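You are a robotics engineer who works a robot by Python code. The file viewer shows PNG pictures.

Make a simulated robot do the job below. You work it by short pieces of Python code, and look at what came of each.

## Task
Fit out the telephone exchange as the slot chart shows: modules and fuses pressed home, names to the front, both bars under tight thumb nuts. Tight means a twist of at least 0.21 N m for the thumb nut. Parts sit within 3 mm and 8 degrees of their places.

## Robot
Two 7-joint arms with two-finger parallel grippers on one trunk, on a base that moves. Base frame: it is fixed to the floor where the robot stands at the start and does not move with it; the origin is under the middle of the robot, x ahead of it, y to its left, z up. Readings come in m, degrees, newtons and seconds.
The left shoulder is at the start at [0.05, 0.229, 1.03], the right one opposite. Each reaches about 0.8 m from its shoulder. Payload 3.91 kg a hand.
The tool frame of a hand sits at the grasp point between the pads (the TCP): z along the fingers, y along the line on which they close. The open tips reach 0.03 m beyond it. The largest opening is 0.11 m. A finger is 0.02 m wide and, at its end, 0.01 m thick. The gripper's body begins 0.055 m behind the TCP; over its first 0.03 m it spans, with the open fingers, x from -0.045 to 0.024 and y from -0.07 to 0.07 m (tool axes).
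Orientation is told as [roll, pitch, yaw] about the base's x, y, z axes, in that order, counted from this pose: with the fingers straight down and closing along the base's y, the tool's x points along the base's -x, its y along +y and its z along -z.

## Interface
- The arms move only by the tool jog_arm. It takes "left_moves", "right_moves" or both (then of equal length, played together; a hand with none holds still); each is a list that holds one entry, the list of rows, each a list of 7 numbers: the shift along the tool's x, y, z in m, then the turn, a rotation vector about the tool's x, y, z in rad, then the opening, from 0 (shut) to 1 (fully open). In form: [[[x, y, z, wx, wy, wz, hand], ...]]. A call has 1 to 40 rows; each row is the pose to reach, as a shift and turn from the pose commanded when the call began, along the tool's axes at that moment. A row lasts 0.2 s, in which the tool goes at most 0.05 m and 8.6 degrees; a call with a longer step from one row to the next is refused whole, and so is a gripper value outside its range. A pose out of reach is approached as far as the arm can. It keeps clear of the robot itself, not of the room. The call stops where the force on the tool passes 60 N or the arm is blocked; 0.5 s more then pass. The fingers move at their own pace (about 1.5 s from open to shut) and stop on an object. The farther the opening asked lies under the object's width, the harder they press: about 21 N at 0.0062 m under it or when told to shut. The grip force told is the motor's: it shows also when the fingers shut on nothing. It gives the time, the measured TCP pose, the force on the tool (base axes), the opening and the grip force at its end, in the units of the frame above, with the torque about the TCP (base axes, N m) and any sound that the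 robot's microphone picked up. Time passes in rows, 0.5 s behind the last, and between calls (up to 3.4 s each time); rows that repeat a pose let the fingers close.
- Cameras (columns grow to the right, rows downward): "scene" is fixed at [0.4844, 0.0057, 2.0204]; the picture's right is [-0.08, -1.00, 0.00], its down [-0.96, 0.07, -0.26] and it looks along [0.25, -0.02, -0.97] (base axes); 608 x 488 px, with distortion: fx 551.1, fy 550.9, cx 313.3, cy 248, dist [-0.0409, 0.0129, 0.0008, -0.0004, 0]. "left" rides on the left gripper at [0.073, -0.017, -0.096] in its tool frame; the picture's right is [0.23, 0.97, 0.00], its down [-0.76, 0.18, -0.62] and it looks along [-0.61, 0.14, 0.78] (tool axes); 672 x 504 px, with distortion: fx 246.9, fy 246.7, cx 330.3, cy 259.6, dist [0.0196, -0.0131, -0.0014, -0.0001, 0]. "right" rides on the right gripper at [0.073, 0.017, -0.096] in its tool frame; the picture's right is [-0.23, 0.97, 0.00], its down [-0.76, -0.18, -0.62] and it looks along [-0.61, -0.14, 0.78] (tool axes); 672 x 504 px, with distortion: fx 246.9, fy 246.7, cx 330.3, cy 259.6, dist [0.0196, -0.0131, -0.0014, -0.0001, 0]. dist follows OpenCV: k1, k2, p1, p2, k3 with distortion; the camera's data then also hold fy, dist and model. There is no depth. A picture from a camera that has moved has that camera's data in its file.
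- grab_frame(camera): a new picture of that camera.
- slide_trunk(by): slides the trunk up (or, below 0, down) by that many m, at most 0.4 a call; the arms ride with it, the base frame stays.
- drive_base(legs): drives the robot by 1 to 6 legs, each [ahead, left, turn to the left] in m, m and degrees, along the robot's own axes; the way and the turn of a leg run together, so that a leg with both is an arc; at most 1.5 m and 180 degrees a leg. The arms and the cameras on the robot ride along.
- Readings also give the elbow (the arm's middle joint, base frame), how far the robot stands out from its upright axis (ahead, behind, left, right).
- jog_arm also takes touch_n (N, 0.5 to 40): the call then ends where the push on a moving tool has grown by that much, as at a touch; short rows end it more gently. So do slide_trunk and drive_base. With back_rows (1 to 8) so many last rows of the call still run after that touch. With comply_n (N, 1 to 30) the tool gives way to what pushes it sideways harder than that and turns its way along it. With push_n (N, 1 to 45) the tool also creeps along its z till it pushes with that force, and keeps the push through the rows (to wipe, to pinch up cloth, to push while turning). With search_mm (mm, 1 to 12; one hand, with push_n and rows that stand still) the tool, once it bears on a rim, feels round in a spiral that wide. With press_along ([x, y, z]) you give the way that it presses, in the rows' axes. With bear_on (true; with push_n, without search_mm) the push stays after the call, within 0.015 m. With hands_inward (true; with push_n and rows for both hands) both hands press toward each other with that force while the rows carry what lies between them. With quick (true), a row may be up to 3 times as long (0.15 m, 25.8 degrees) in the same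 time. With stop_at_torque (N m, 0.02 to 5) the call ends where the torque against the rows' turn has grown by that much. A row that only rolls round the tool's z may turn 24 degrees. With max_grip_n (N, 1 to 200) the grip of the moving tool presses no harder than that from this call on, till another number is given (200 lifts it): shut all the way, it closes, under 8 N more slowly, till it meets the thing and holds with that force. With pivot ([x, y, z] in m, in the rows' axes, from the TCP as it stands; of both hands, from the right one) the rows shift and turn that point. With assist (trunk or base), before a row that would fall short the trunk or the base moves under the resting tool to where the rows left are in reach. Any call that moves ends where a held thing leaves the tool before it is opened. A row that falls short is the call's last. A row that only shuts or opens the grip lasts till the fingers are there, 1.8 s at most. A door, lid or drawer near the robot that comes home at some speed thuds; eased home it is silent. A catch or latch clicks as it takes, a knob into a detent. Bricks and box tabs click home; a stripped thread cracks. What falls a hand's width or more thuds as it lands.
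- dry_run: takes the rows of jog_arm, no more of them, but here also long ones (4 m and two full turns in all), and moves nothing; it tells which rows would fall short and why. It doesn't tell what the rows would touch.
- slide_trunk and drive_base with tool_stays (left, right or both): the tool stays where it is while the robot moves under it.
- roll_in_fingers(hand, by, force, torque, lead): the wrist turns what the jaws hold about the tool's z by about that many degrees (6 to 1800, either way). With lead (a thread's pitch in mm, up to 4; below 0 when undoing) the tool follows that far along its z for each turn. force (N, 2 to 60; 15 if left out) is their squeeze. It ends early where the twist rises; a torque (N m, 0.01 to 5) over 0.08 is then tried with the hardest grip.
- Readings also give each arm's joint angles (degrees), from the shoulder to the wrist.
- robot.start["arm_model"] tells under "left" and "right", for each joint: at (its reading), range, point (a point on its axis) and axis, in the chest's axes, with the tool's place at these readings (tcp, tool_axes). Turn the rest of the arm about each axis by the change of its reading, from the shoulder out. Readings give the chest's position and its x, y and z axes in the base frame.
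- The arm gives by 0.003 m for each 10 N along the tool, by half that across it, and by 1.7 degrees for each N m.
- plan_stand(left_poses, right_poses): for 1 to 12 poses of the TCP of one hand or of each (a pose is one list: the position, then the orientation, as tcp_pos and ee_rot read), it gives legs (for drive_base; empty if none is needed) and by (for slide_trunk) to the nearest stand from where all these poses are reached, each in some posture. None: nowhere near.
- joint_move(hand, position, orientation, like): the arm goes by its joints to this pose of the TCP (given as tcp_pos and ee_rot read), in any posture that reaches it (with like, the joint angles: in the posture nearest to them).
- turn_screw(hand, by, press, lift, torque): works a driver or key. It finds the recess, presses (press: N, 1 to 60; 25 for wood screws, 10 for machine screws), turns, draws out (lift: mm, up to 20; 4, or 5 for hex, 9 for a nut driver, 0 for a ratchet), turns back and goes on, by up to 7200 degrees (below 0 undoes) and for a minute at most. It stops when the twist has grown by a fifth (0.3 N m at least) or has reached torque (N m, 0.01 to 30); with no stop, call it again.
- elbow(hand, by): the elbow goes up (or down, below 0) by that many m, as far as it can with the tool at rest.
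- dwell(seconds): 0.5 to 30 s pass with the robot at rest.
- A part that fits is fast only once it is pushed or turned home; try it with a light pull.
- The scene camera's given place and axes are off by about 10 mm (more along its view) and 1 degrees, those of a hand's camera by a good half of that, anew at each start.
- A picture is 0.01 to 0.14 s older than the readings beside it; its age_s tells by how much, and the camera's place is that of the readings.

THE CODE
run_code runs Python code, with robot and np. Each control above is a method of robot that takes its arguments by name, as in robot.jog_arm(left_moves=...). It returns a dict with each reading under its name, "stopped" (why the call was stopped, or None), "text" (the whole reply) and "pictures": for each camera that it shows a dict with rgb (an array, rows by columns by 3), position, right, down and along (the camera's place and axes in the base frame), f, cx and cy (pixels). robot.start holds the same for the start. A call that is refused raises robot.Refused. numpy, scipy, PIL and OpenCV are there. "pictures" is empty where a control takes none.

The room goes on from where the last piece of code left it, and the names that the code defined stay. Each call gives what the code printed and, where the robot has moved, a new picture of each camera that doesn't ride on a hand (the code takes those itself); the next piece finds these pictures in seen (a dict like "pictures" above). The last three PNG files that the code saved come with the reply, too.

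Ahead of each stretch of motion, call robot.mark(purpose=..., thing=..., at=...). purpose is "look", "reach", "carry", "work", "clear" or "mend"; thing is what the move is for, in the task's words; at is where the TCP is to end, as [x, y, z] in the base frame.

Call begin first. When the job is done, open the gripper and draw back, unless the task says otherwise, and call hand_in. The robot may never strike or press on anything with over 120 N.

Request:
begin()

```text
The code runs in /workdir/runs/start0.
t: 0.0
left_tcp_pos: [0.3453, 0.0738, 1.1627]
left_ee_rot: [0.0, 0.0, 0.1]
left_force: [0.3, -0.1, -0.5]
left_wrist_torque: [0.02, -0.01, -0.01]
left_width: 0.1101
left_grasp_force: 0.2
left_joint angles: [128.0, 22.9, -76.8, 88.7, 128.1, -115.2, 79.0]
left_elbow: [0.2745, 0.3311, 1.213]
right_tcp_pos: [0.3419, -0.2386, 1.0974]
right_ee_rot: [0.1, 0.0, 0.0]
right_force: [-0.6, 0.0, -0.1]
right_wrist_torque: [0.0, 0.03, 0.05]
right_width: 0.1102
right_grasp_force: 0.0
right_joint angles: [126.7, 54.1, -84.1, 108.4, -55.7, 115.2, -116.7]
right_elbow: [0.2085, -0.4675, 1.1516]
trunk travel left (down, up): [-0.25, 0.253]
robot x, y, heading: [0.0016, -0.003, 0.0]
stands out: [0.39, 0.295, 0.398, 0.533]
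chest position: [0.0001, 0.0007, 1.0304]
chest axes: [[1.0, 0.0, 0.0], [0.0, 1.0, 0.0], [0.0, 0.0, 1.0]]
at 0 s; pictures: scene
```

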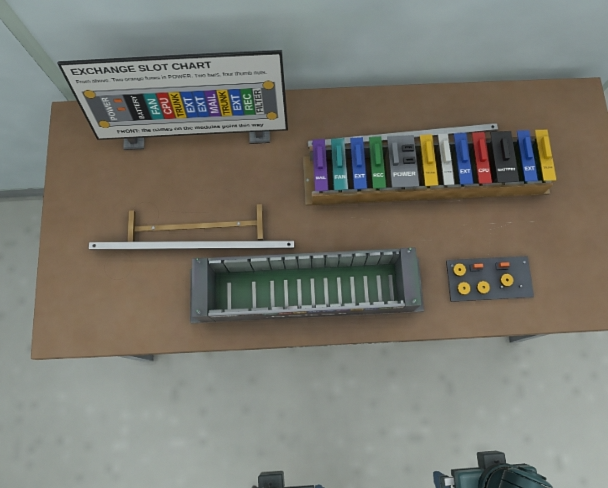

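```python
import numpy as np, cv2
from PIL import Image
print(robot.start.keys())
print(robot.start['arm_model'])
p=robot.start['pictures']['scene']
print({k:v for k,v in p.items() if k!='rgb'})
im=Image.fromarray(p['rgb'])
im.crop((50,40,310,160)).resize((1560,720),Image.LANCZOS).save('a.png')
im.crop((295,110,575,215)).resize((1680,630),Image.LANCZOS).save('b.png')
im.crop((80,190,545,335)).resize((1860,580),Image.LANCZOS).save('c.png')
print([m for m in dir(robot) if not m.startswith('_')])
```

```text
dict_keys(['stopped', 'text', 't', 'left_tcp_pos', 'left_ee_rot', 'left_force', 'left_wrist_torque', 'left_width', 'left_grasp_force', 'left_joint angles', 'left_elbow', 'right_tcp_pos', 'right_ee_rot', 'right_force', 'right_wrist_torque', 'right_width', 'right_grasp_force', 'right_joint angles', 'right_elbow', 'trunk travel left (down, up)', 'robot x, y, heading', 'stands out', 'chest position', 'chest axes', 'pictures', 'arm_model'])
{'left': {'at': [128.04, 22.89, -76.83, 88.69, 128.08, -115.17, 78.96], 'range': [[-66.0, 170.0], [-23.0, 147.0], [-147.0, 147.0], [2.0, 144.0], [-164.0, 164.0], [-115.0, 115.0], [-172.0, 172.0]], 'point': [[0.05, 0.1646, 0.0], [0.05, 0.229, 0.0], [0.1175, 0.2652, 0.0528], [0.2781, 0.3316, 0.1842], [0.3093, 0.2546, 0.2362], [0.3449, 0.0735, 0.3231], [0.3449, 0.0734, 0.2681]], 'axis': [[0.0, -1.0, 0.0], [-0.6162, 0.0, 0.7876], [-0.7256, -0.389, -0.5676], [0.6697, -0.2099, -0.7123], [-0.1745, 0.8879, -0.4257], [-0.9812, -0.1928, 0.0001], [0.0, 0.0005, 1.0]], 'slides': [False, False, False, False, False, False, False], 'tcp': [0.3449, 0.0734, 0.1331], 'tool_axes': [[-1.0, -0.0013, 0.0], [-0.0013, 1.0, -0.0005], [0.0, -0.0005, -1.0]]}, 'right': {'at': [126.74, 54.13, -84.12, 108.35, -55.68, 115.16, -116.71], 'range': [[-66.0, 170.0], [-23.0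, 147.0], [-147.0, 147.0], [2.0, 144.0], [-164.0, 164.0], [-115.0, 115.0], [-172.0, 172.0]], 'point': [[0.05, -0.1646, 0.0], [0.05, -0.229, 0.0], [0.0937, -0.3044, 0.0326], [0.2072, -0.4686, 0.1199], [0.2589, -0.4027, 0.171], [0.342, -0.2378, 0.2577], [0.342, -0.2378, 0.2027]], 'axis': [[0.0, -1.0, 0.0], [0.5982, 0.0, -0.8014], [0.4695, -0.8104, 0.3505], [-0.6616, -0.06, 0.7475], [0.4072, 0.8083, 0.4253], [-0.8931, 0.4499, 0.0], [0.0, 0.0001, -1.0]], 'slides': [False, False, False, False, False, False, False], 'tcp': [0.342, -0.2378, 0.0677], 'tool_axes': [[-1.0, 0.0004, 0.0], [0.0004, 1.0, 0.0001], [0.0, 0.0001, -1.0]]}}
{'position': array([0.4844, 0.0057, 2.0204]), 'right': array([-0.0751, -0.9972,  0.    ]), 'down': array([-0.9642,  0.0726, -0.255 ]), 'along': array([ 0.2542, -0.0191, -0.967 ]), 'f': 551.1, 'cx': 313.3, 'cy': 248.0, 'fy': 550.9, 'dist': array([-0.0409,  0.0129,  0.0008, -0.0004,  0.    ]), 'model': 'radial', 'age_s': 0.047}
['Refused', 'start']
at 0 s; pictures: a.png, b.png, c.png
```

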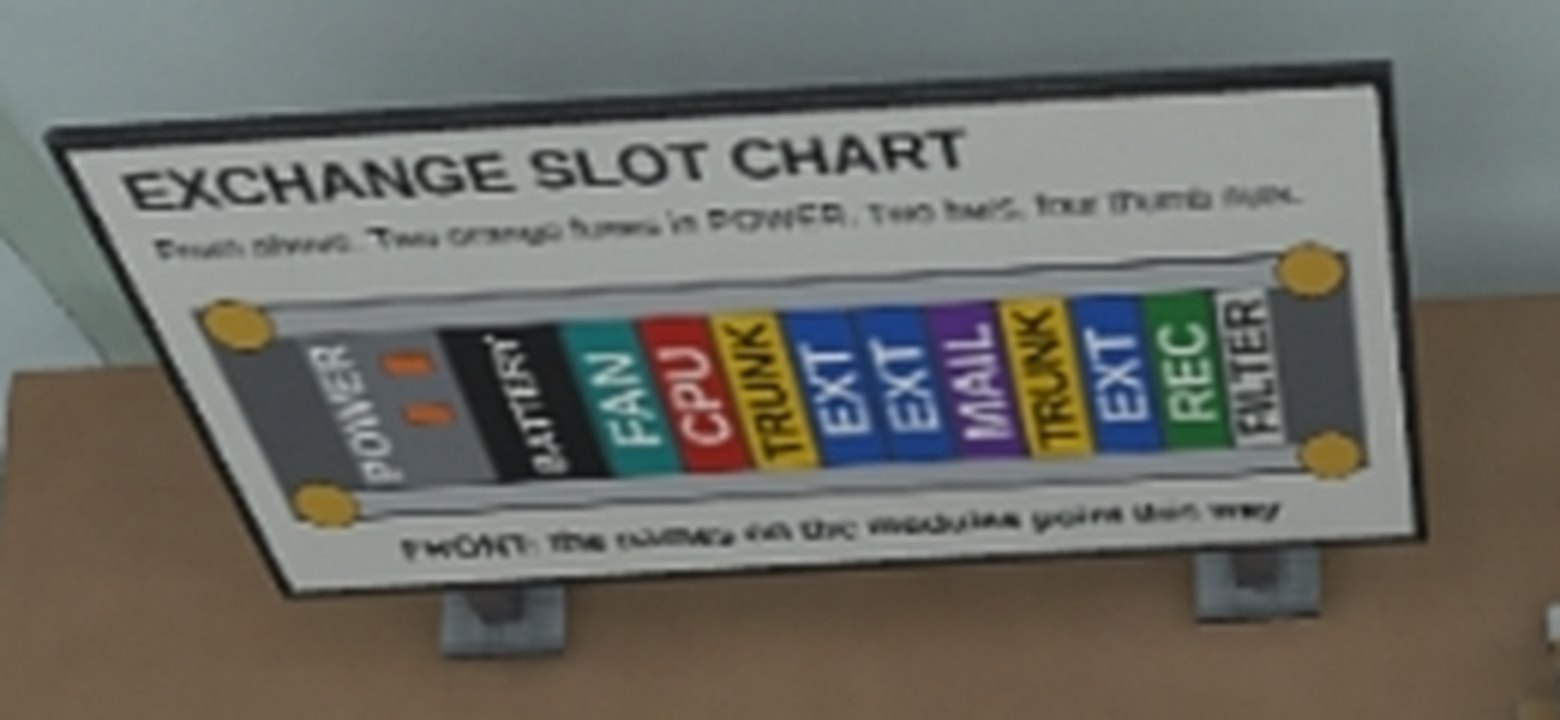

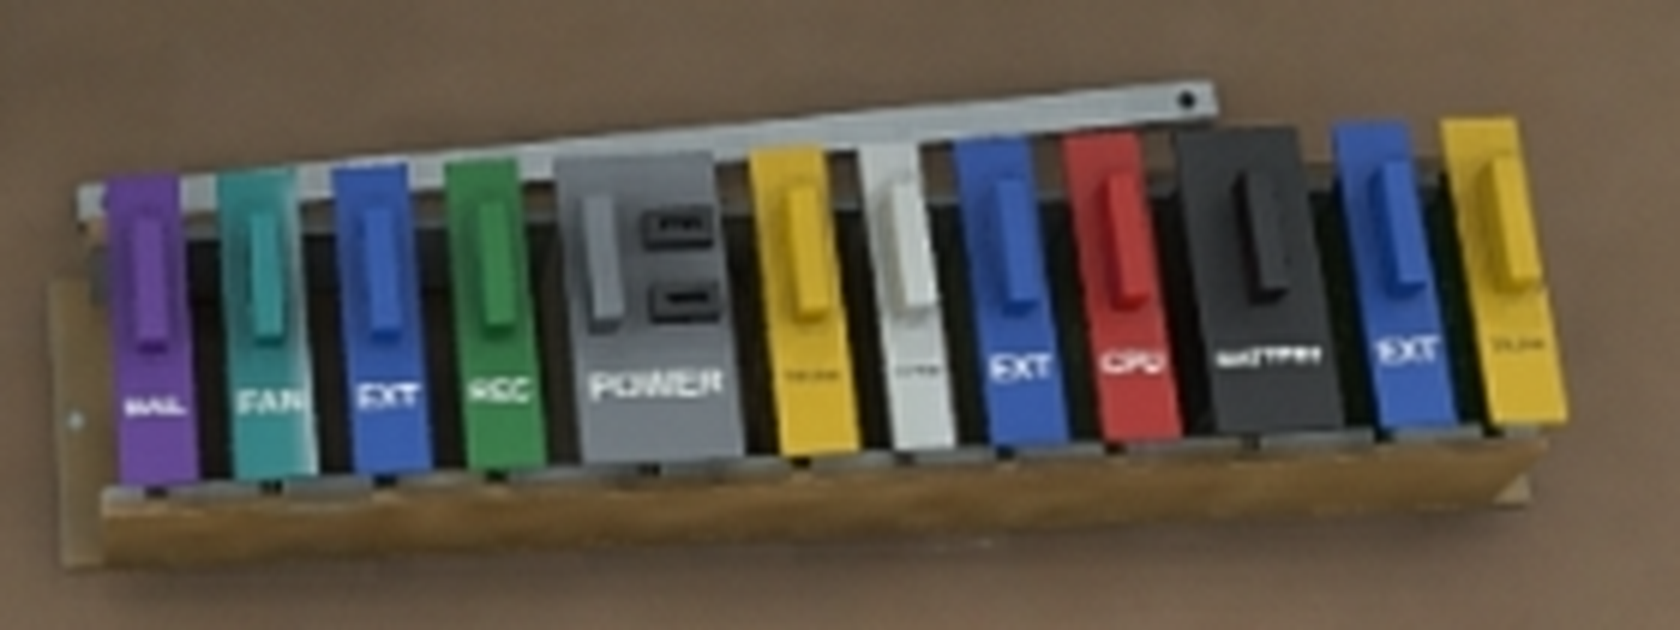

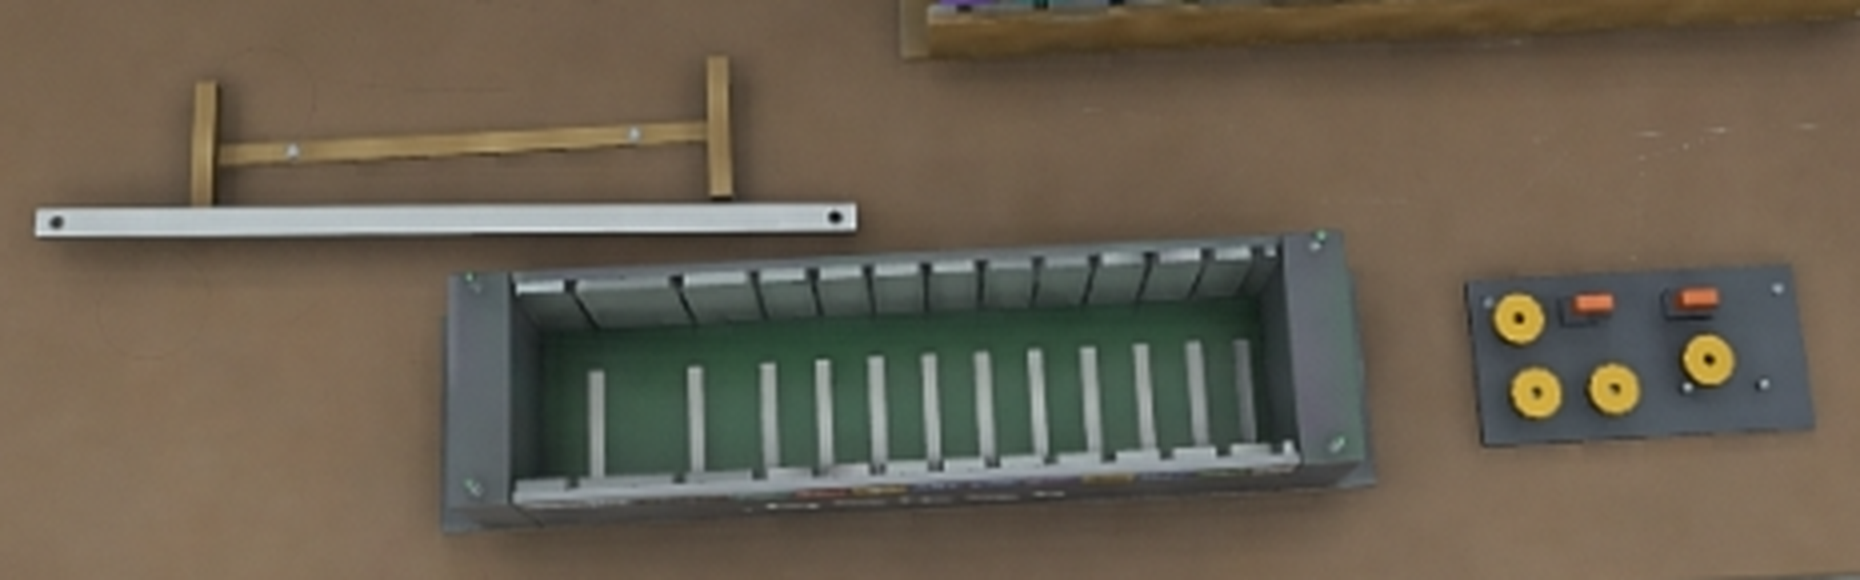

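```python
def grab(cam,n=1):
    ims=[]
    for i in range(n):
        r=robot.grab_frame(camera=cam)
        p=r['pictures'][cam]; ims.append(p['rgb'].astype(float))
    p=dict(p); p['rgb']=np.clip(np.mean(ims,0)+0.5,0,255).astype(np.uint8)
    return p
r=robot.grab_frame(camera='left'); print(r.keys()); print(r['text'])
L0=grab('left',3);R0=grab('right',3);S0=grab('scene',6)
print({k:v for k,v in L0.items() if k!='rgb'})
Image.fromarray(L0['rgb']).resize((1344,1008),Image.LANCZOS).save('a.png')
Image.fromarray(R0['rgb']).resize((1344,1008),Image.LANCZOS).save('b.png')
Image.fromarray(S0['rgb']).resize((1824,1464),Image.LANCZOS).save('c.png')
```

```text
dict_keys(['stopped', 'text', 'taken', 'pictures'])
taken
{'position': array([0.2715, 0.0577, 1.2584]), 'right': array([-2.289e-01,  9.735e-01,  1.000e-04]), 'down': array([0.7616, 0.1791, 0.6228]), 'along': array([ 0.6062,  0.1427, -0.7824]), 'f': 246.9, 'cx': 330.3, 'cy': 259.6, 'fy': 246.7, 'dist': array([ 0.0196, -0.0131, -0.0014, -0.0001,  0.    ]), 'model': 'radial', 'age_s': 0.049}
at 0 s; pictures: a.png, b.png, c.png
```

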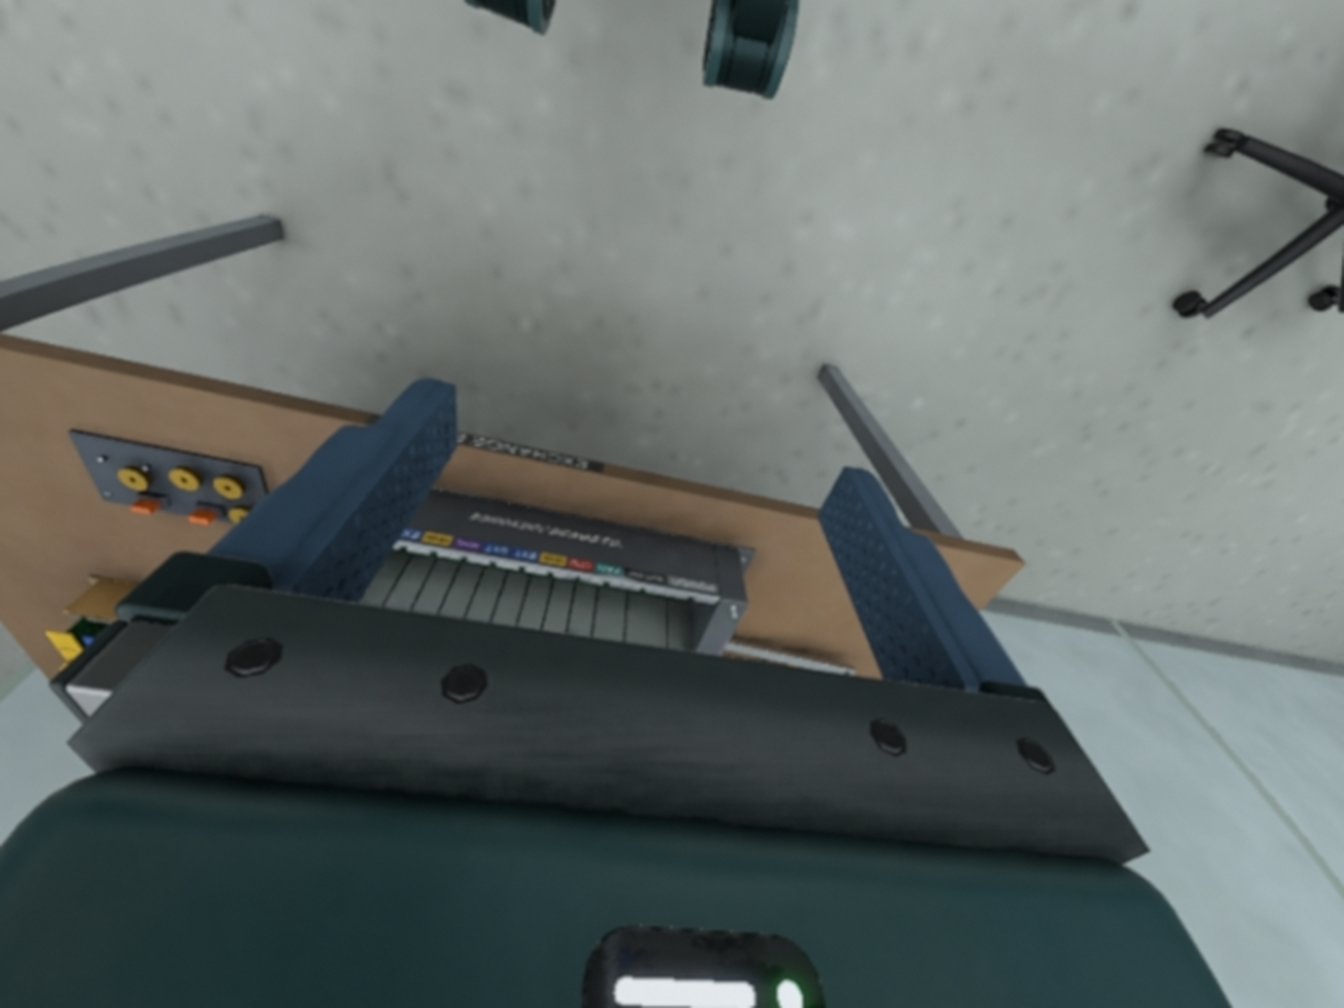

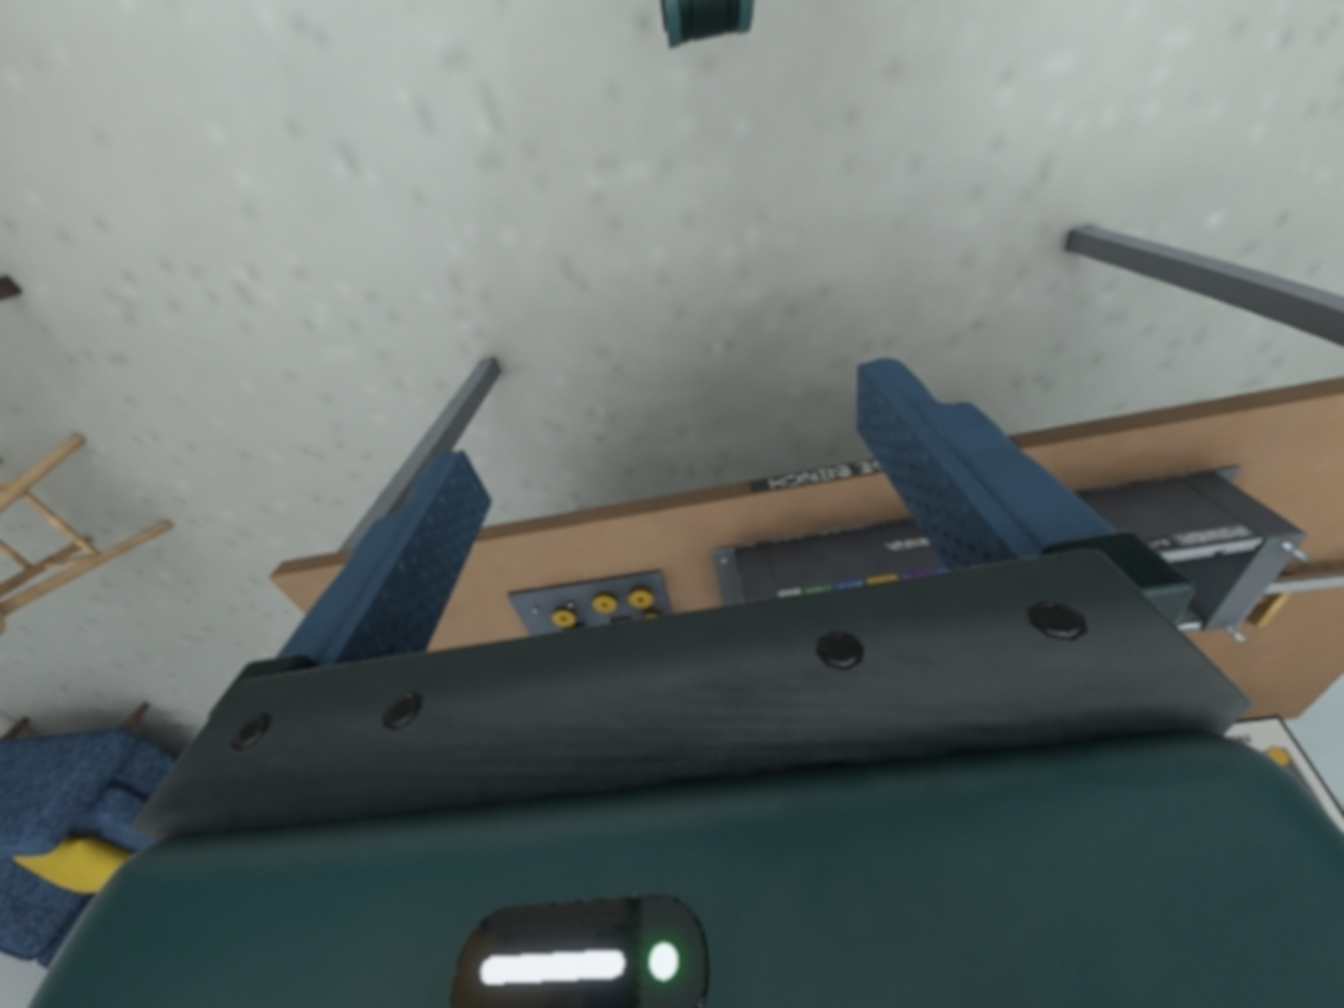

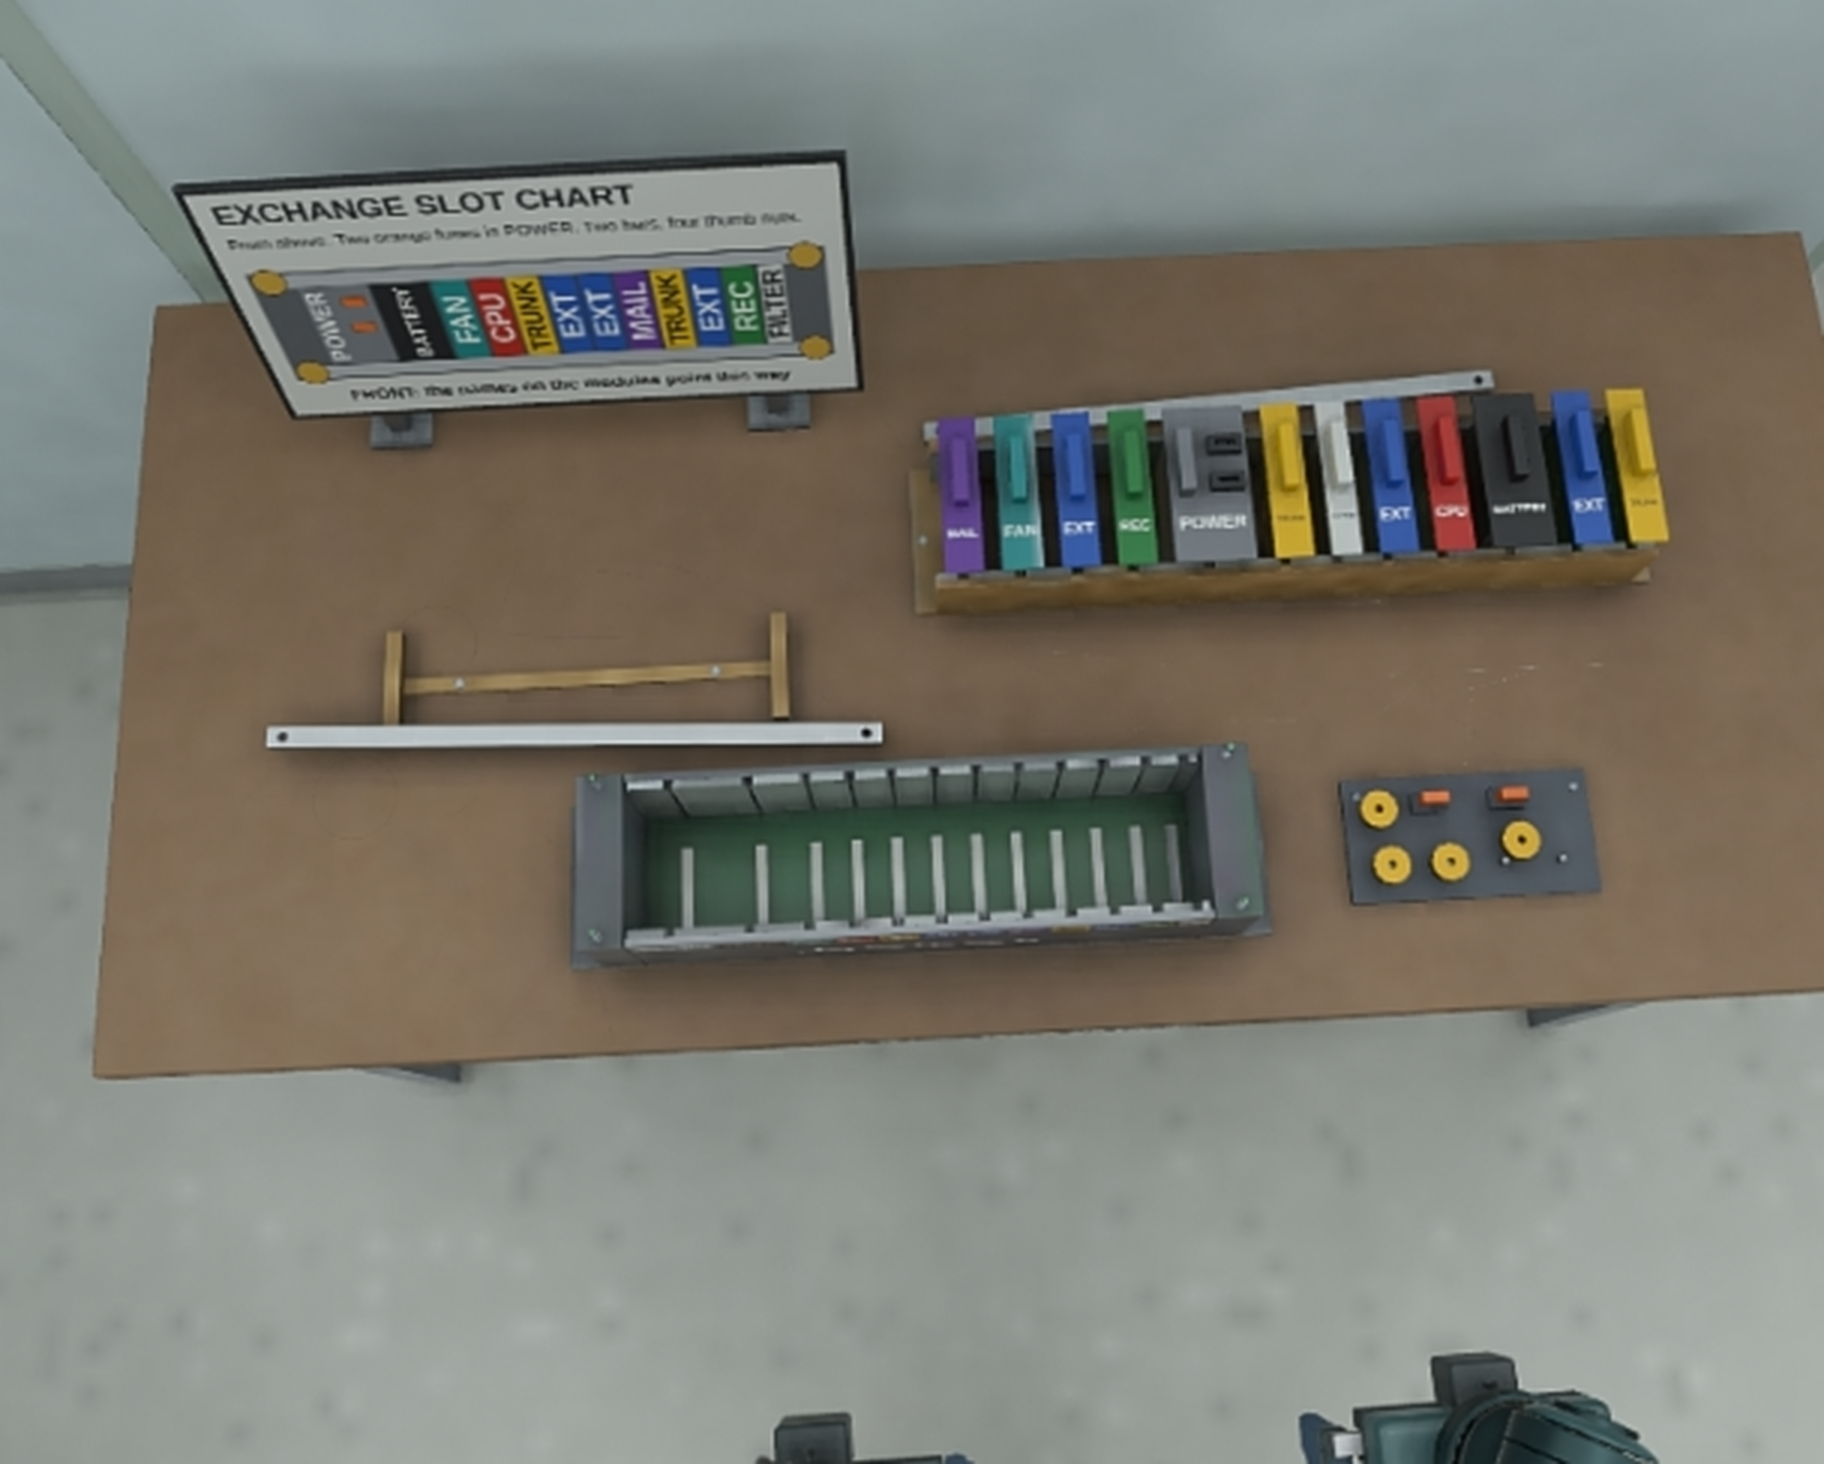

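```python
from scipy.spatial.transform import Rotation as Rot
from scipy.optimize import least_squares
def Kd(p):
    return np.array([[p['f'],0,p['cx']],[0,p.get('fy',p['f']),p['cy']],[0,0,1.]]), np.array(p['dist'],float)
def camR(p):
    R=np.array([p['right'],p['down'],p['along']]).T
    u,_,vt=np.linalg.svd(R); return u@vt
def ray(p,uv):
    K,d=Kd(p)
    n=cv2.undistortPointsIter(np.array(uv,float).reshape(-1,1,2),K,d,None,None,(3,50,1e-10)).reshape(-1,2)
    v=np.c_[n,np.ones(len(n))]@camR(p).T
    v/=np.linalg.norm(v,axis=1)[:,None]
    return v[0] if np.ndim(uv)==1 else v
def proj(p,X):
    K,d=Kd(p); X=np.atleast_2d(np.array(X,float))
    Xc=(X-p['position'])@camR(p)
    x=Xc[:,0]/Xc[:,2]; y=Xc[:,1]/Xc[:,2]; r2=x*x+y*y
    k=1+d[0]*r2+d[1]*r2*r2+d[4]*r2**3
    xd=x*k+2*d[2]*x*y+d[3]*(r2+2*x*x); yd=y*k+d[2]*(r2+2*y*y)+2*d[3]*x*y
    return np.c_[K[0,0]*xd+K[0,2],K[1,1]*yd+K[1,2]]
def onz(p,uv,z):
    v=ray(p,uv); o=np.array(p['position'])
    if v.ndim==1: return o+v*(z-o[2])/v[2]
    return o+v*((z-o[2])/v[:,2])[:,None]
def tri(obs):
    A=np.zeros((3,3));b=np.zeros(3)
    for p,uv in obs:
        v=ray(p,uv);M=np.eye(3)-np.outer(v,v);A+=M;b+=M@p['position']
    X=np.linalg.solve(A,b)
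    return X,[np.round(proj(p,X)[0]-uv,1) for p,uv in obs]
np.set_printoptions(precision=4,suppress=True,linewidth=160)
s3=lambda u,v:((u+.5)/3-.5,(v+.5)/3-.5)
s2=lambda u,v:((u+.5)/2-.5,(v+.5)/2-.5)
print('table FL',tri([(S0,s3(94,1077)),(L0,s2(1022,563))]))
print('tray FR',tri([(S0,s3(1600,891)),(L0,s2(70,431)),(R0,s2(509,593))]))
print('tray FL',tri([(S0,s3(1351,903)),(L0,s2(261,465)),(R0,s2(661,571))]))
print('nut a',tri([(S0,s3(1392,864)),(L0,s2(228,488)),(R0,s2(641,598))]))
print('nut b',tri([(S0,s3(1450,862)),(L0,s2(183,479)),(R0,s2(604,604))]))
print('nut c',tri([(S0,s3(1521,839)),(L0,s2(133,479)),(R0,s2(564,618))]))
print('rack top FL corner',tri([(S0,s3(574,950)),(L0,s2(745,601)),(R0,s2(1304,534))]))
print('rack foot FL corner',tri([(S0,s3(571,968)),(L0,s2(754,549)),(R0,s2(1237,467))]))
print('stud FL',tri([(S0,s3(593,933)),(L0,s2(733,615)),(R0,s2(1306,558))]))
print('yellow mod FR',tri([(S0,s3(1668,540)),(L0,s2(47,631))]))
```

```text
table FL (array([0.6041, 0.6279, 0.7801]), [array([ 0.5, -0.4]), array([ 0.6, -0.1])])
tray FR (array([ 0.6617, -0.5044,  0.7825]), [array([-3.1, -1.6]), array([-2.1, -2.8]), array([-1.2,  1.4])])
tray FL (array([ 0.6651, -0.3144,  0.7821]), [array([-2.3, -0.7]), array([-1.6, -1.2]), array([-0.8,  0.6])])
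nut a (array([ 0.6902, -0.3446,  0.7984]), [array([-2.5, -0.8]), array([-1.5, -2.1]), array([-0.8,  1.4])])
nut b (array([ 0.6885, -0.3892,  0.7992]), [array([-2.2, -0.9]), array([-1.6, -1.9]), array([-0.6,  1.1])])
nut c (array([ 0.7026, -0.4455,  0.7981]), [array([-2.6, -1.1]), array([-1.8, -1.9]), array([-0.9,  1. ])])
rack top FL corner (array([0.6567, 0.2473, 0.8783]), [array([0.2, 0.2]), array([ 0.7, -0.6]), array([-0.6,  1.3])])
rack foot FL corner (array([0.6577, 0.2717, 0.7821]), [array([-0.5,  0.4]), array([ 0. , -0.8]), array([-0.4,  1.4])])
stud FL (array([0.6626, 0.2318, 0.8984]), [array([-0.7,  1.2]), array([ 0.4, -0.1]), array([-2.2,  1.4])])
yellow mod FR (array([ 0.9068, -0.5654,  0.8751]), [array([-2.7, -1.4]), array([-3.4, -1.1])])
at 0 s; pictures: none, as the robot has not moved
```

```python
for n,uv,z in [('tab FL',(94,1077),.78),('tab F right',(1820,990),.78),('tab BL',(157,307),.78),('tab BR',(1801,233),.78),
 ('rack stud FL',(597,938),.878),('rack stud BL',(598,785),.878),('stud BR',(1226,755),.878),('stud FR',(1240,908),.878),
 ('bar1 L',(282,737),.80),('bar1 R',(866,733),.80),('bar2 R',(1478,380),.80),('bar2 L',(925,430),.80),
 ('rest L f',(393,720),.8),('rest L b',(395,632),.8),('rest R f',(781,716),.8),('rest R b',(778,614),.8),
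 ('MAIL FL',(944,570),.885),('MAIL BL',(938,421),.885),('TR FR',(1668,540),.885),('TR BR',(1643,390),.885),
 ('holder FL',(917,612),.78),('holder BL',(910,471),.78),('holder FR',(1649,581),.78),
 ('chart foot L',(402,447),.78),('chart foot R',(780,430),.78),('chart BL',(294,418),.82),('chart BR',(862,390),.82)]:
    print(n,onz(S0,s3(*uv),z))
print('legs',tri([(L0,s2(278,228)),(R0,s2(494,366))]),tri([(L0,s2(826,373)),(R0,s2(1075,240))]))
print(onz(L0,s2(278,228),0),onz(L0,s2(826,373),0),onz(S0,s3(459,1075),0),onz(S0,s3(1530,1018),0))
print('wheels',onz(L0,s2(740,95),0.05),onz(L0,s2(520,25),0.05),onz(R0,s2(705,40),0.05))
im=Image.fromarray(S0['rgb'])
im.crop((295,110,440,215)).resize((1450,1050),Image.BICUBIC).save('a.png')
im.crop((430,110,575,215)).resize((1450,1050),Image.BICUBIC).save('b.png')
im.crop((400,235,545,325)).resize((1450,900),Image.BICUBIC).save('c.png')
```

```text
tab FL [0.6032 0.6289 0.78  ]
tab F right [ 0.5701 -0.6667  0.78  ]
tab BL [1.2421 0.6123 0.78  ]
tab BR [ 1.209  -0.7896  0.78  ]
rack stud FL [0.6645 0.2317 0.878 ]
rack stud BL [0.7738 0.2285 0.878 ]
stud BR [ 0.7621 -0.2195  0.878 ]
stud FR [ 0.6518 -0.2162  0.878 ]
bar1 L [0.8498 0.4862 0.8   ]
bar1 R [0.819 0.038 0.8  ]
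bar2 R [ 1.0799 -0.4789  0.8   ]
bar2 L [ 1.068  -0.0254  0.8   ]
rest L f [0.8569 0.4005 0.8   ]
rest L b [0.9284 0.3997 0.8   ]
rest R f [0.8374 0.1022 0.8   ]
rest R b [0.9203 0.1004 0.8   ]
MAIL FL [ 0.9148 -0.029   0.885 ]
MAIL BL [ 1.034  -0.0335  0.885 ]
TR FR [ 0.8994 -0.5659  0.885 ]
TR BR [ 1.0216 -0.5703  0.885 ]
holder FL [ 0.9208 -0.0081  0.78  ]
holder BL [ 1.0421 -0.0111  0.78  ]
holder FR [ 0.9039 -0.5965  0.78  ]
chart foot L [1.0957 0.4024 0.78  ]
chart foot R [1.0865 0.0925 0.78  ]
chart BL [1.1084 0.4767 0.82  ]
chart BR [1.097  0.0227 0.82  ]
legs (array([ 0.6493, -0.7492, -0.0455]), [array([ 0. , -1.2]), array([0.3, 1. ])]) (array([ 0.671 ,  0.6055, -0.0231]), [array([ 0.3, -0.8]), array([-0.1,  1.1])])
[ 0.6412 -0.7222  0.    ] [0.6683 0.596  0.    ] [0.649  0.5759 0.    ] [ 0.6189 -0.7242  0.    ]
wheels [0.1992 0.1906 0.05  ] [ 0.1984 -0.2103  0.05  ] [ 0.1823 -0.1252  0.05  ]
at 0 s; pictures: a.png, b.png, c.png
```

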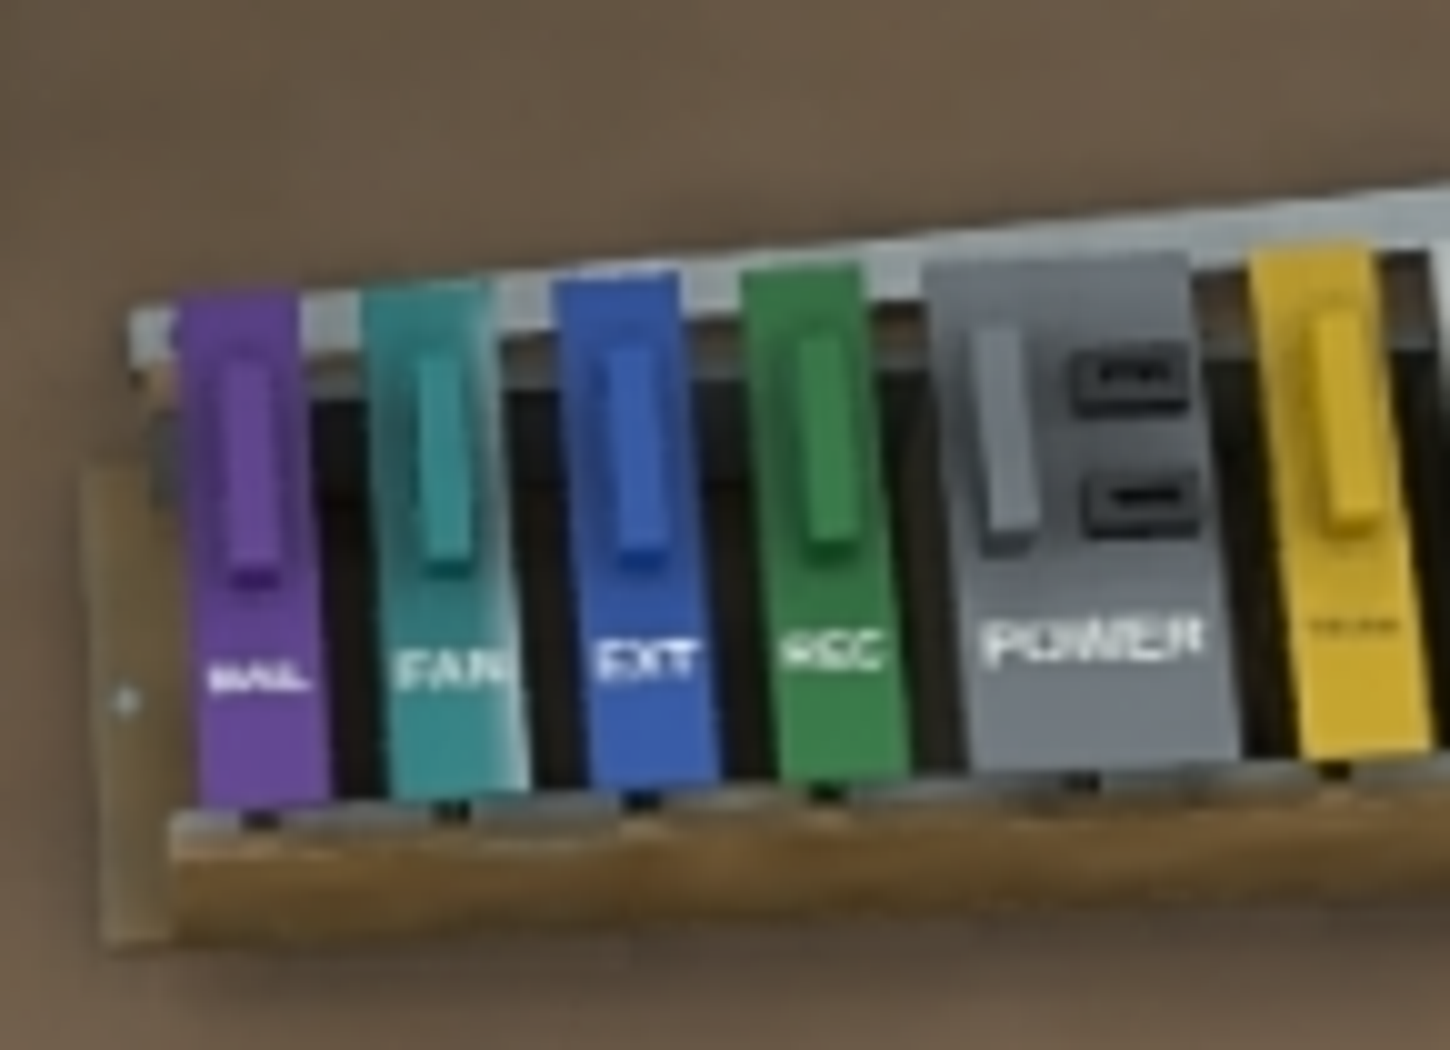

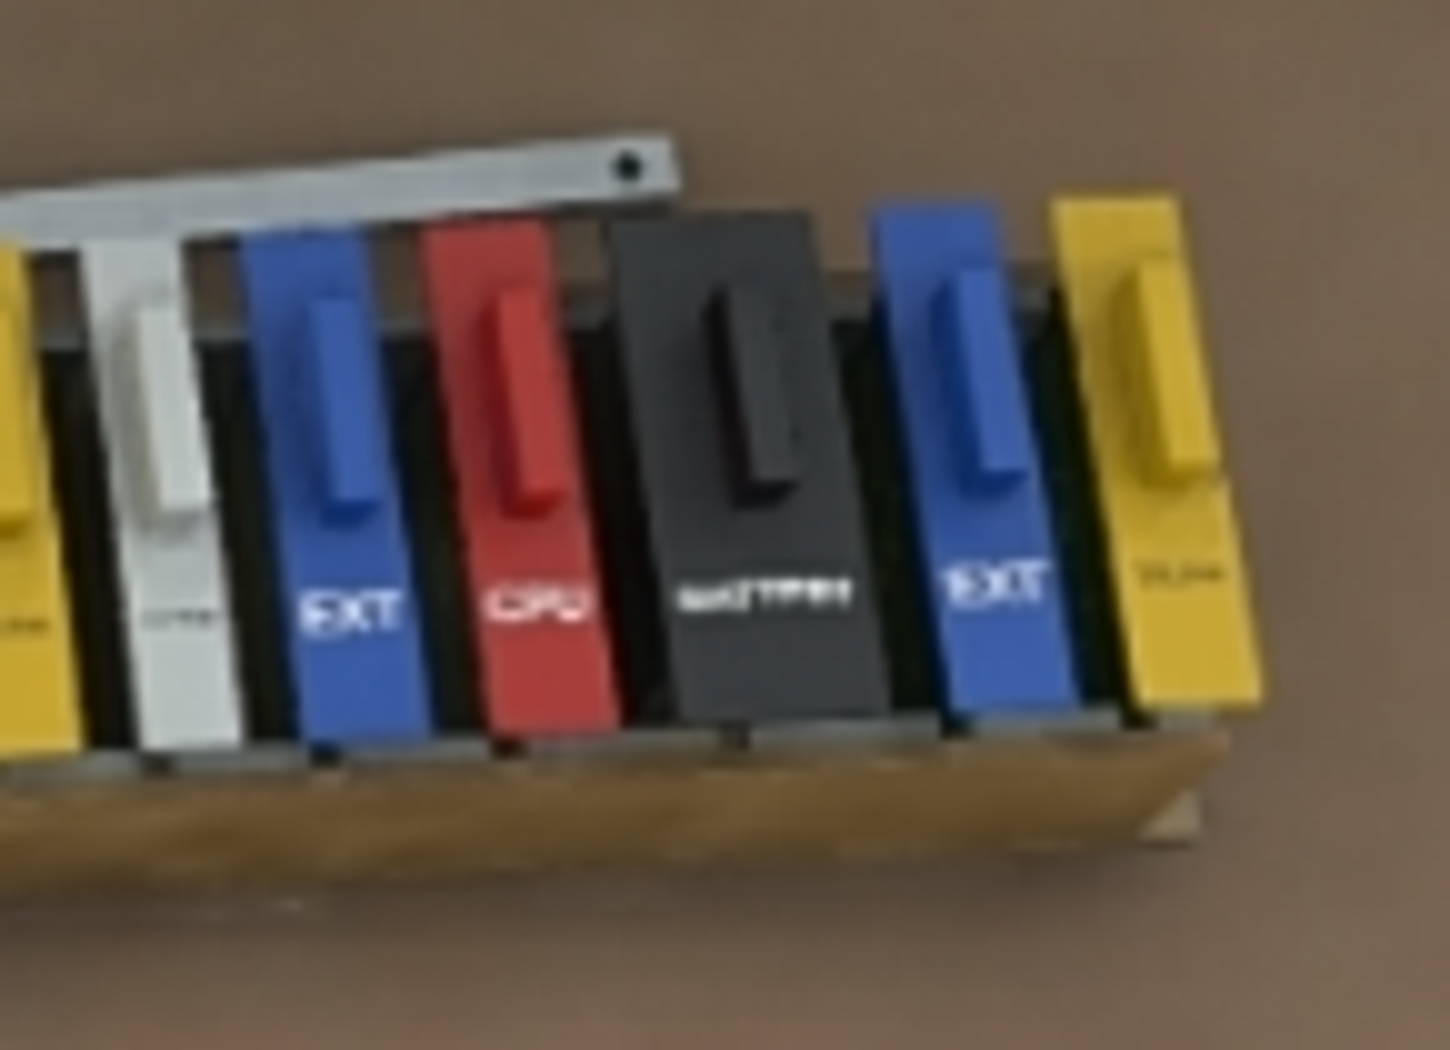

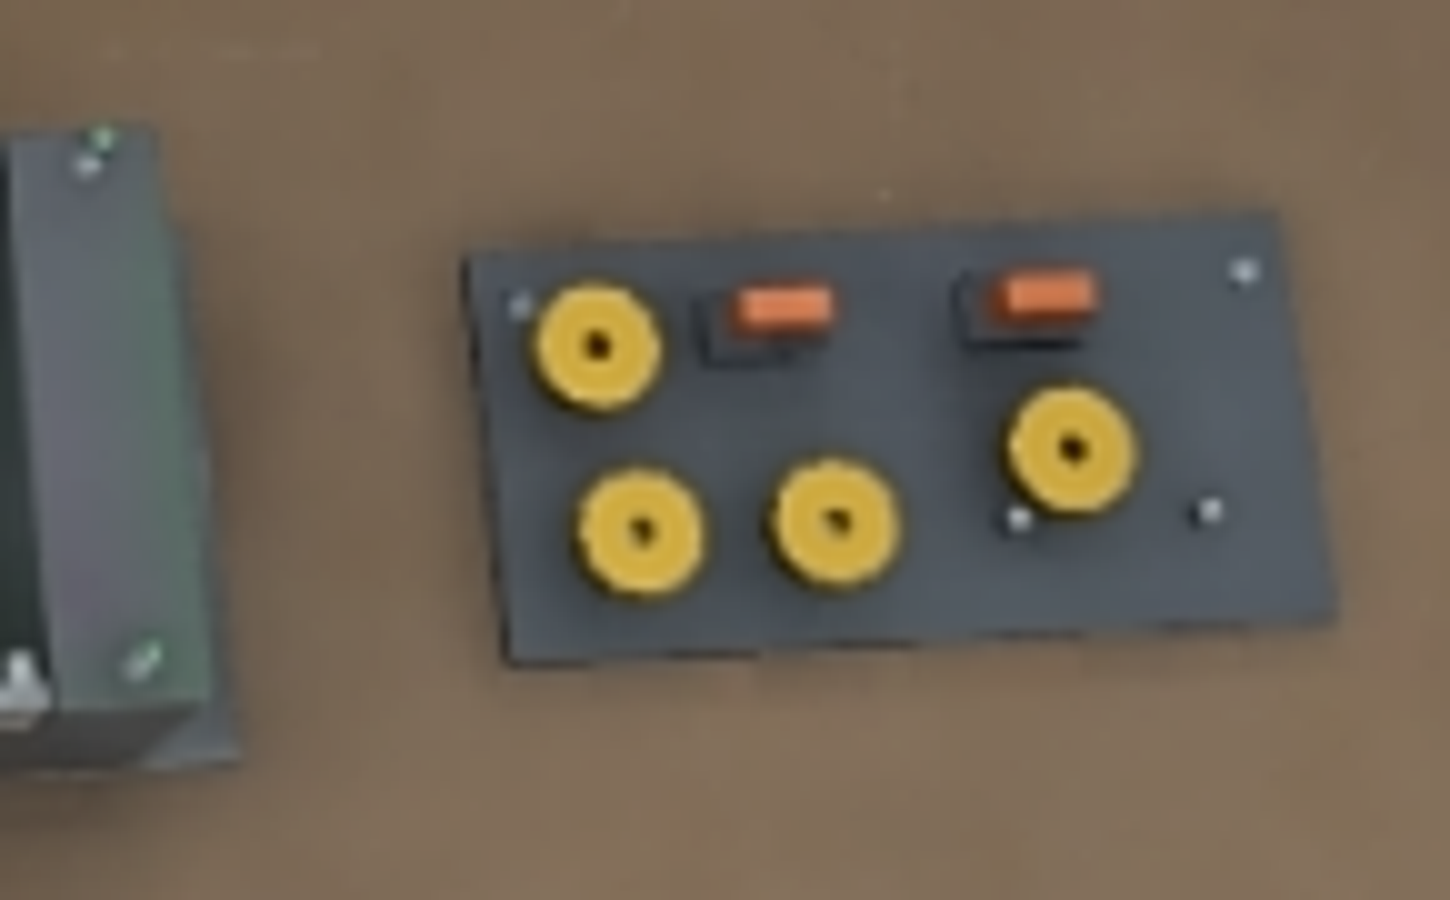

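```python
Y=-1.6
P=lambda x,y,z,yaw=Y:[x,y,z,0,0,yaw]
poses=[P(.975,-.045,.92),P(.96,-.55,.92),P(.975,-.045,1.04),P(.96,-.55,1.04),P(.72,.18,.92),P(.72,.18,1.04),P(.71,-.19,.92),P(.71,-.19,1.04)]
try:
    r=robot.plan_stand(right_poses=poses);print(r['text'])
except Exception as e: print(e)
for ps in ([P(1.07,-.25,.815,88)],[P(1.07,-.25,.815,-92)],[P(.66,.23,.92),P(.77,.23,.92),P(.70,-.445,.81),P(.76,-.22,.92)]):
    r=robot.plan_stand(right_poses=ps);print(r['text'])
AM=robot.start['arm_model']
def fk(hand,q):
    m=AM[hand];R=np.eye(3);t=np.zeros(3);pts=[];axs=[]
    for i in range(7):
        a=np.array(m['axis'][i],float);a/=np.linalg.norm(a);p0=np.array(m['point'][i])
        pts.append(R@p0+t);axs.append(R@a)
        Ri=Rot.from_rotvec(a*np.radians(q[i]-m['at'][i])).as_matrix()
        t=t+R@(p0-Ri@p0);R=R@Ri
    return R@np.array(m['tcp'])+t,R@np.array(m['tool_axes']).T,np.array(pts),np.array(axs)
print(fk('right',[0,0,0,0,0,0,0]))
```

```text
legs: [[0.375, -0.15, 0.0], [0.0, 0.0, 30.0]]
by: 0.0
legs: [[0.375, -0.075, 0.0], [0.0, 0.0, 60.0]]
by: 0.0
legs: [[0.375, -0.075, 0.0], [0.0, 0.0, 60.0]]
by: 0.0
legs: [[0.375, 0.15, 0.0]]
by: 0.0
(array([ 0.05  , -0.2291, -0.8   ]), array([[-1.    , -0.    ,  0.0001],
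       [-0.    ,  1.    , -0.0001],
       [-0.0001, -0.0001, -1.    ]]), array([[ 0.05  , -0.1646,  0.    ],
       [ 0.05  , -0.229 ,  0.    ],
       [ 0.05  , -0.229 , -0.093 ],
       [ 0.0699, -0.229 , -0.31  ],
       [ 0.0499, -0.2291, -0.406 ],
       [ 0.0499, -0.2291, -0.61  ],
       [ 0.05  , -0.2291, -0.665 ]]), array([[ 0.    , -1.    ,  0.    ],
       [-1.    ,  0.    ,  0.    ],
       [ 0.    , -0.0001, -1.    ],
       [-0.    , -1.    ,  0.0001],
       [-0.    , -0.0001, -1.    ],
       [-0.    , -1.    ,  0.0001],
       [ 0.0001, -0.0001, -1.    ]]))
at 0 s; pictures: scene
```

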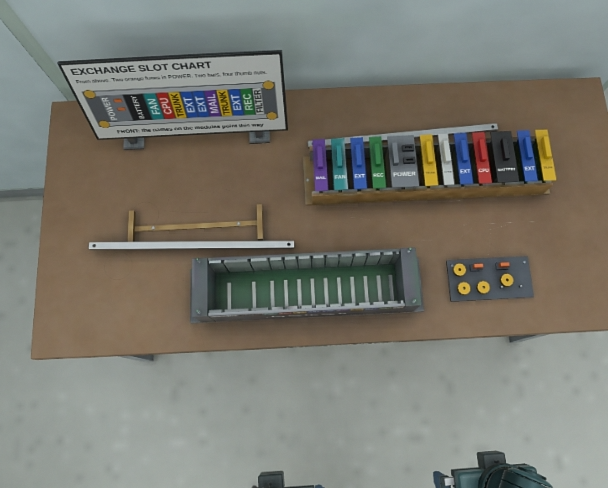

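```python
R0tool=np.diag([-1.,1,-1])
def rpy2R(e): return Rot.from_euler('xyz',e,degrees=True).as_matrix()@R0tool
def R2rpy(R): return Rot.from_matrix(R@R0tool.T).as_euler('xyz',degrees=True)
def ik_all(hand,pc,Rc,seeds=None):
    # returns best joint margin solution in chest axes
    rg=np.array(AM[hand]['range']);best=None
    mid=rg.mean(1);half=(rg[:,1]-rg[:,0])/2
    for s in (seeds or [AM[hand]['at']]):
        q=np.clip(np.array(s,float),rg[:,0]+1,rg[:,1]-1)
        for it in range(80):
            p,R,pts,ax=fk(hand,q)
            e=np.r_[pc-p,0.3*Rot.from_matrix(Rc@R.T).as_rotvec()]
            J=np.vstack([np.cross(ax,p-pts).T,0.3*ax.T])
            Jp=J.T@np.linalg.inv(J@J.T+1e-4*np.eye(6))
            m=np.minimum(q-rg[:,0],rg[:,1]-q)
            g=-np.sign(q-mid)*np.exp(-m/15)*0.15
            dq=Jp@e+(np.eye(7)-np.linalg.pinv(J)@J)@g*(it<65)
            n=np.abs(dq).max()
            if n>0.3:dq*=0.3/n
            q=np.clip(q+np.degrees(dq),rg[:,0],rg[:,1])
        p,R,pts,ax=fk(hand,q)
        err=np.linalg.norm(np.r_[pc-p,0.3*Rot.from_matrix(Rc@R.T).as_rotvec()])
        m=np.minimum(q-rg[:,0],rg[:,1]-q).min()
        sc=m if err<1e-3 else -err*1000
        if best is None or sc>best[0]:best=(sc,q)
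    return best
def chk(hand,stand,pose):
    bx,by,h,z=stand;Rb=Rot.from_euler('z',h,degrees=True).as_matrix()
    pc=Rb.T@(np.array(pose[:3])-[bx,by,z]);Rc=Rb.T@rpy2R(pose[3:])
    return ik_all(hand,pc,Rc)
test={'MAIL':P(.975,-.045,.93),'MAILup':P(.975,-.045,1.05),'TR':P(.96,-.55,.93),'TRup':P(.96,-.55,1.05),'s1':P(.72,.18,.92),'s1up':P(.72,.18,1.05),'s12':P(.71,-.19,.92),'s12up':P(.71,-.19,1.05),
 'stFL':P(.66,.23,.93),'stBL':P(.77,.23,.93),'stFR':P(.65,-.216,.93),'nut':P(.69,-.345,.815),'bar2':P(1.07,-.25,.812,88),'bar1':P(.835,.26,.812,88),'barF':P(.66,0,.92,88),'fuse':P(.74,-.38,.83,88),'fuseP':P(.73,.16,.93,88)}
print(list(test))
import time;t0=time.time()
for st in [(.375,-.15,30,1.03),(.375,-.05,25,1.15),(.375,-.05,25,1.25),(.375,0,30,1.15),(.375,0,30,1.25),(.375,-.05,15,1.2),(.375,-.05,35,1.2)]:
    print(st,[int(chk('right',st,v)[0]) for v in test.values()])
print(time.time()-t0)
```

```text
['MAIL', 'MAILup', 'TR', 'TRup', 's1', 's1up', 's12', 's12up', 'stFL', 'stBL', 'stFR', 'nut', 'bar2', 'bar1', 'barF', 'fuse', 'fuseP']
(0.375, -0.15, 30, 1.03) [24, 14, 7, -64, 13, 8, 1, 13, -2, -38, -66, -109, -295, -238, 27, -198, 5]
(0.375, -0.05, 25, 1.15) [33, 24, -52, -60, 26, 26, -38, -12, 14, 18, -148, 4, -374, -143, 10, 9, 12]
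(0.375, -0.05, 25, 1.25) [41, 32, -69, -52, 25, 26, 3, -42, 13, 17, -71, 19, -435, -176, 17, 0, 12]
(0.375, 0, 30, 1.15) [32, 22, -117, -130, 38, 33, -72, -38, 27, 35, -180, 9, -395, -47, -12, -316, 19]
(0.375, 0, 30, 1.25) [42, 30, -149, -116, 39, 38, 0, -76, 27, 33, -91, 23, -444, -88, 6, 10, 19]
(0.375, -0.05, 15, 1.2) [36, 28, -57, -52, 13, 14, 5, 2, 2, 2, -60, 14, -466, -209, 20, -238, 4]
(0.375, -0.05, 35, 1.2) [37, 26, -71, -67, 38, 35, -69, -85, 25, 32, -197, 10, -368, -78, 5, 11, 20]
12.861043453216553
at 0 s; pictures: none, as the robot has not moved
```

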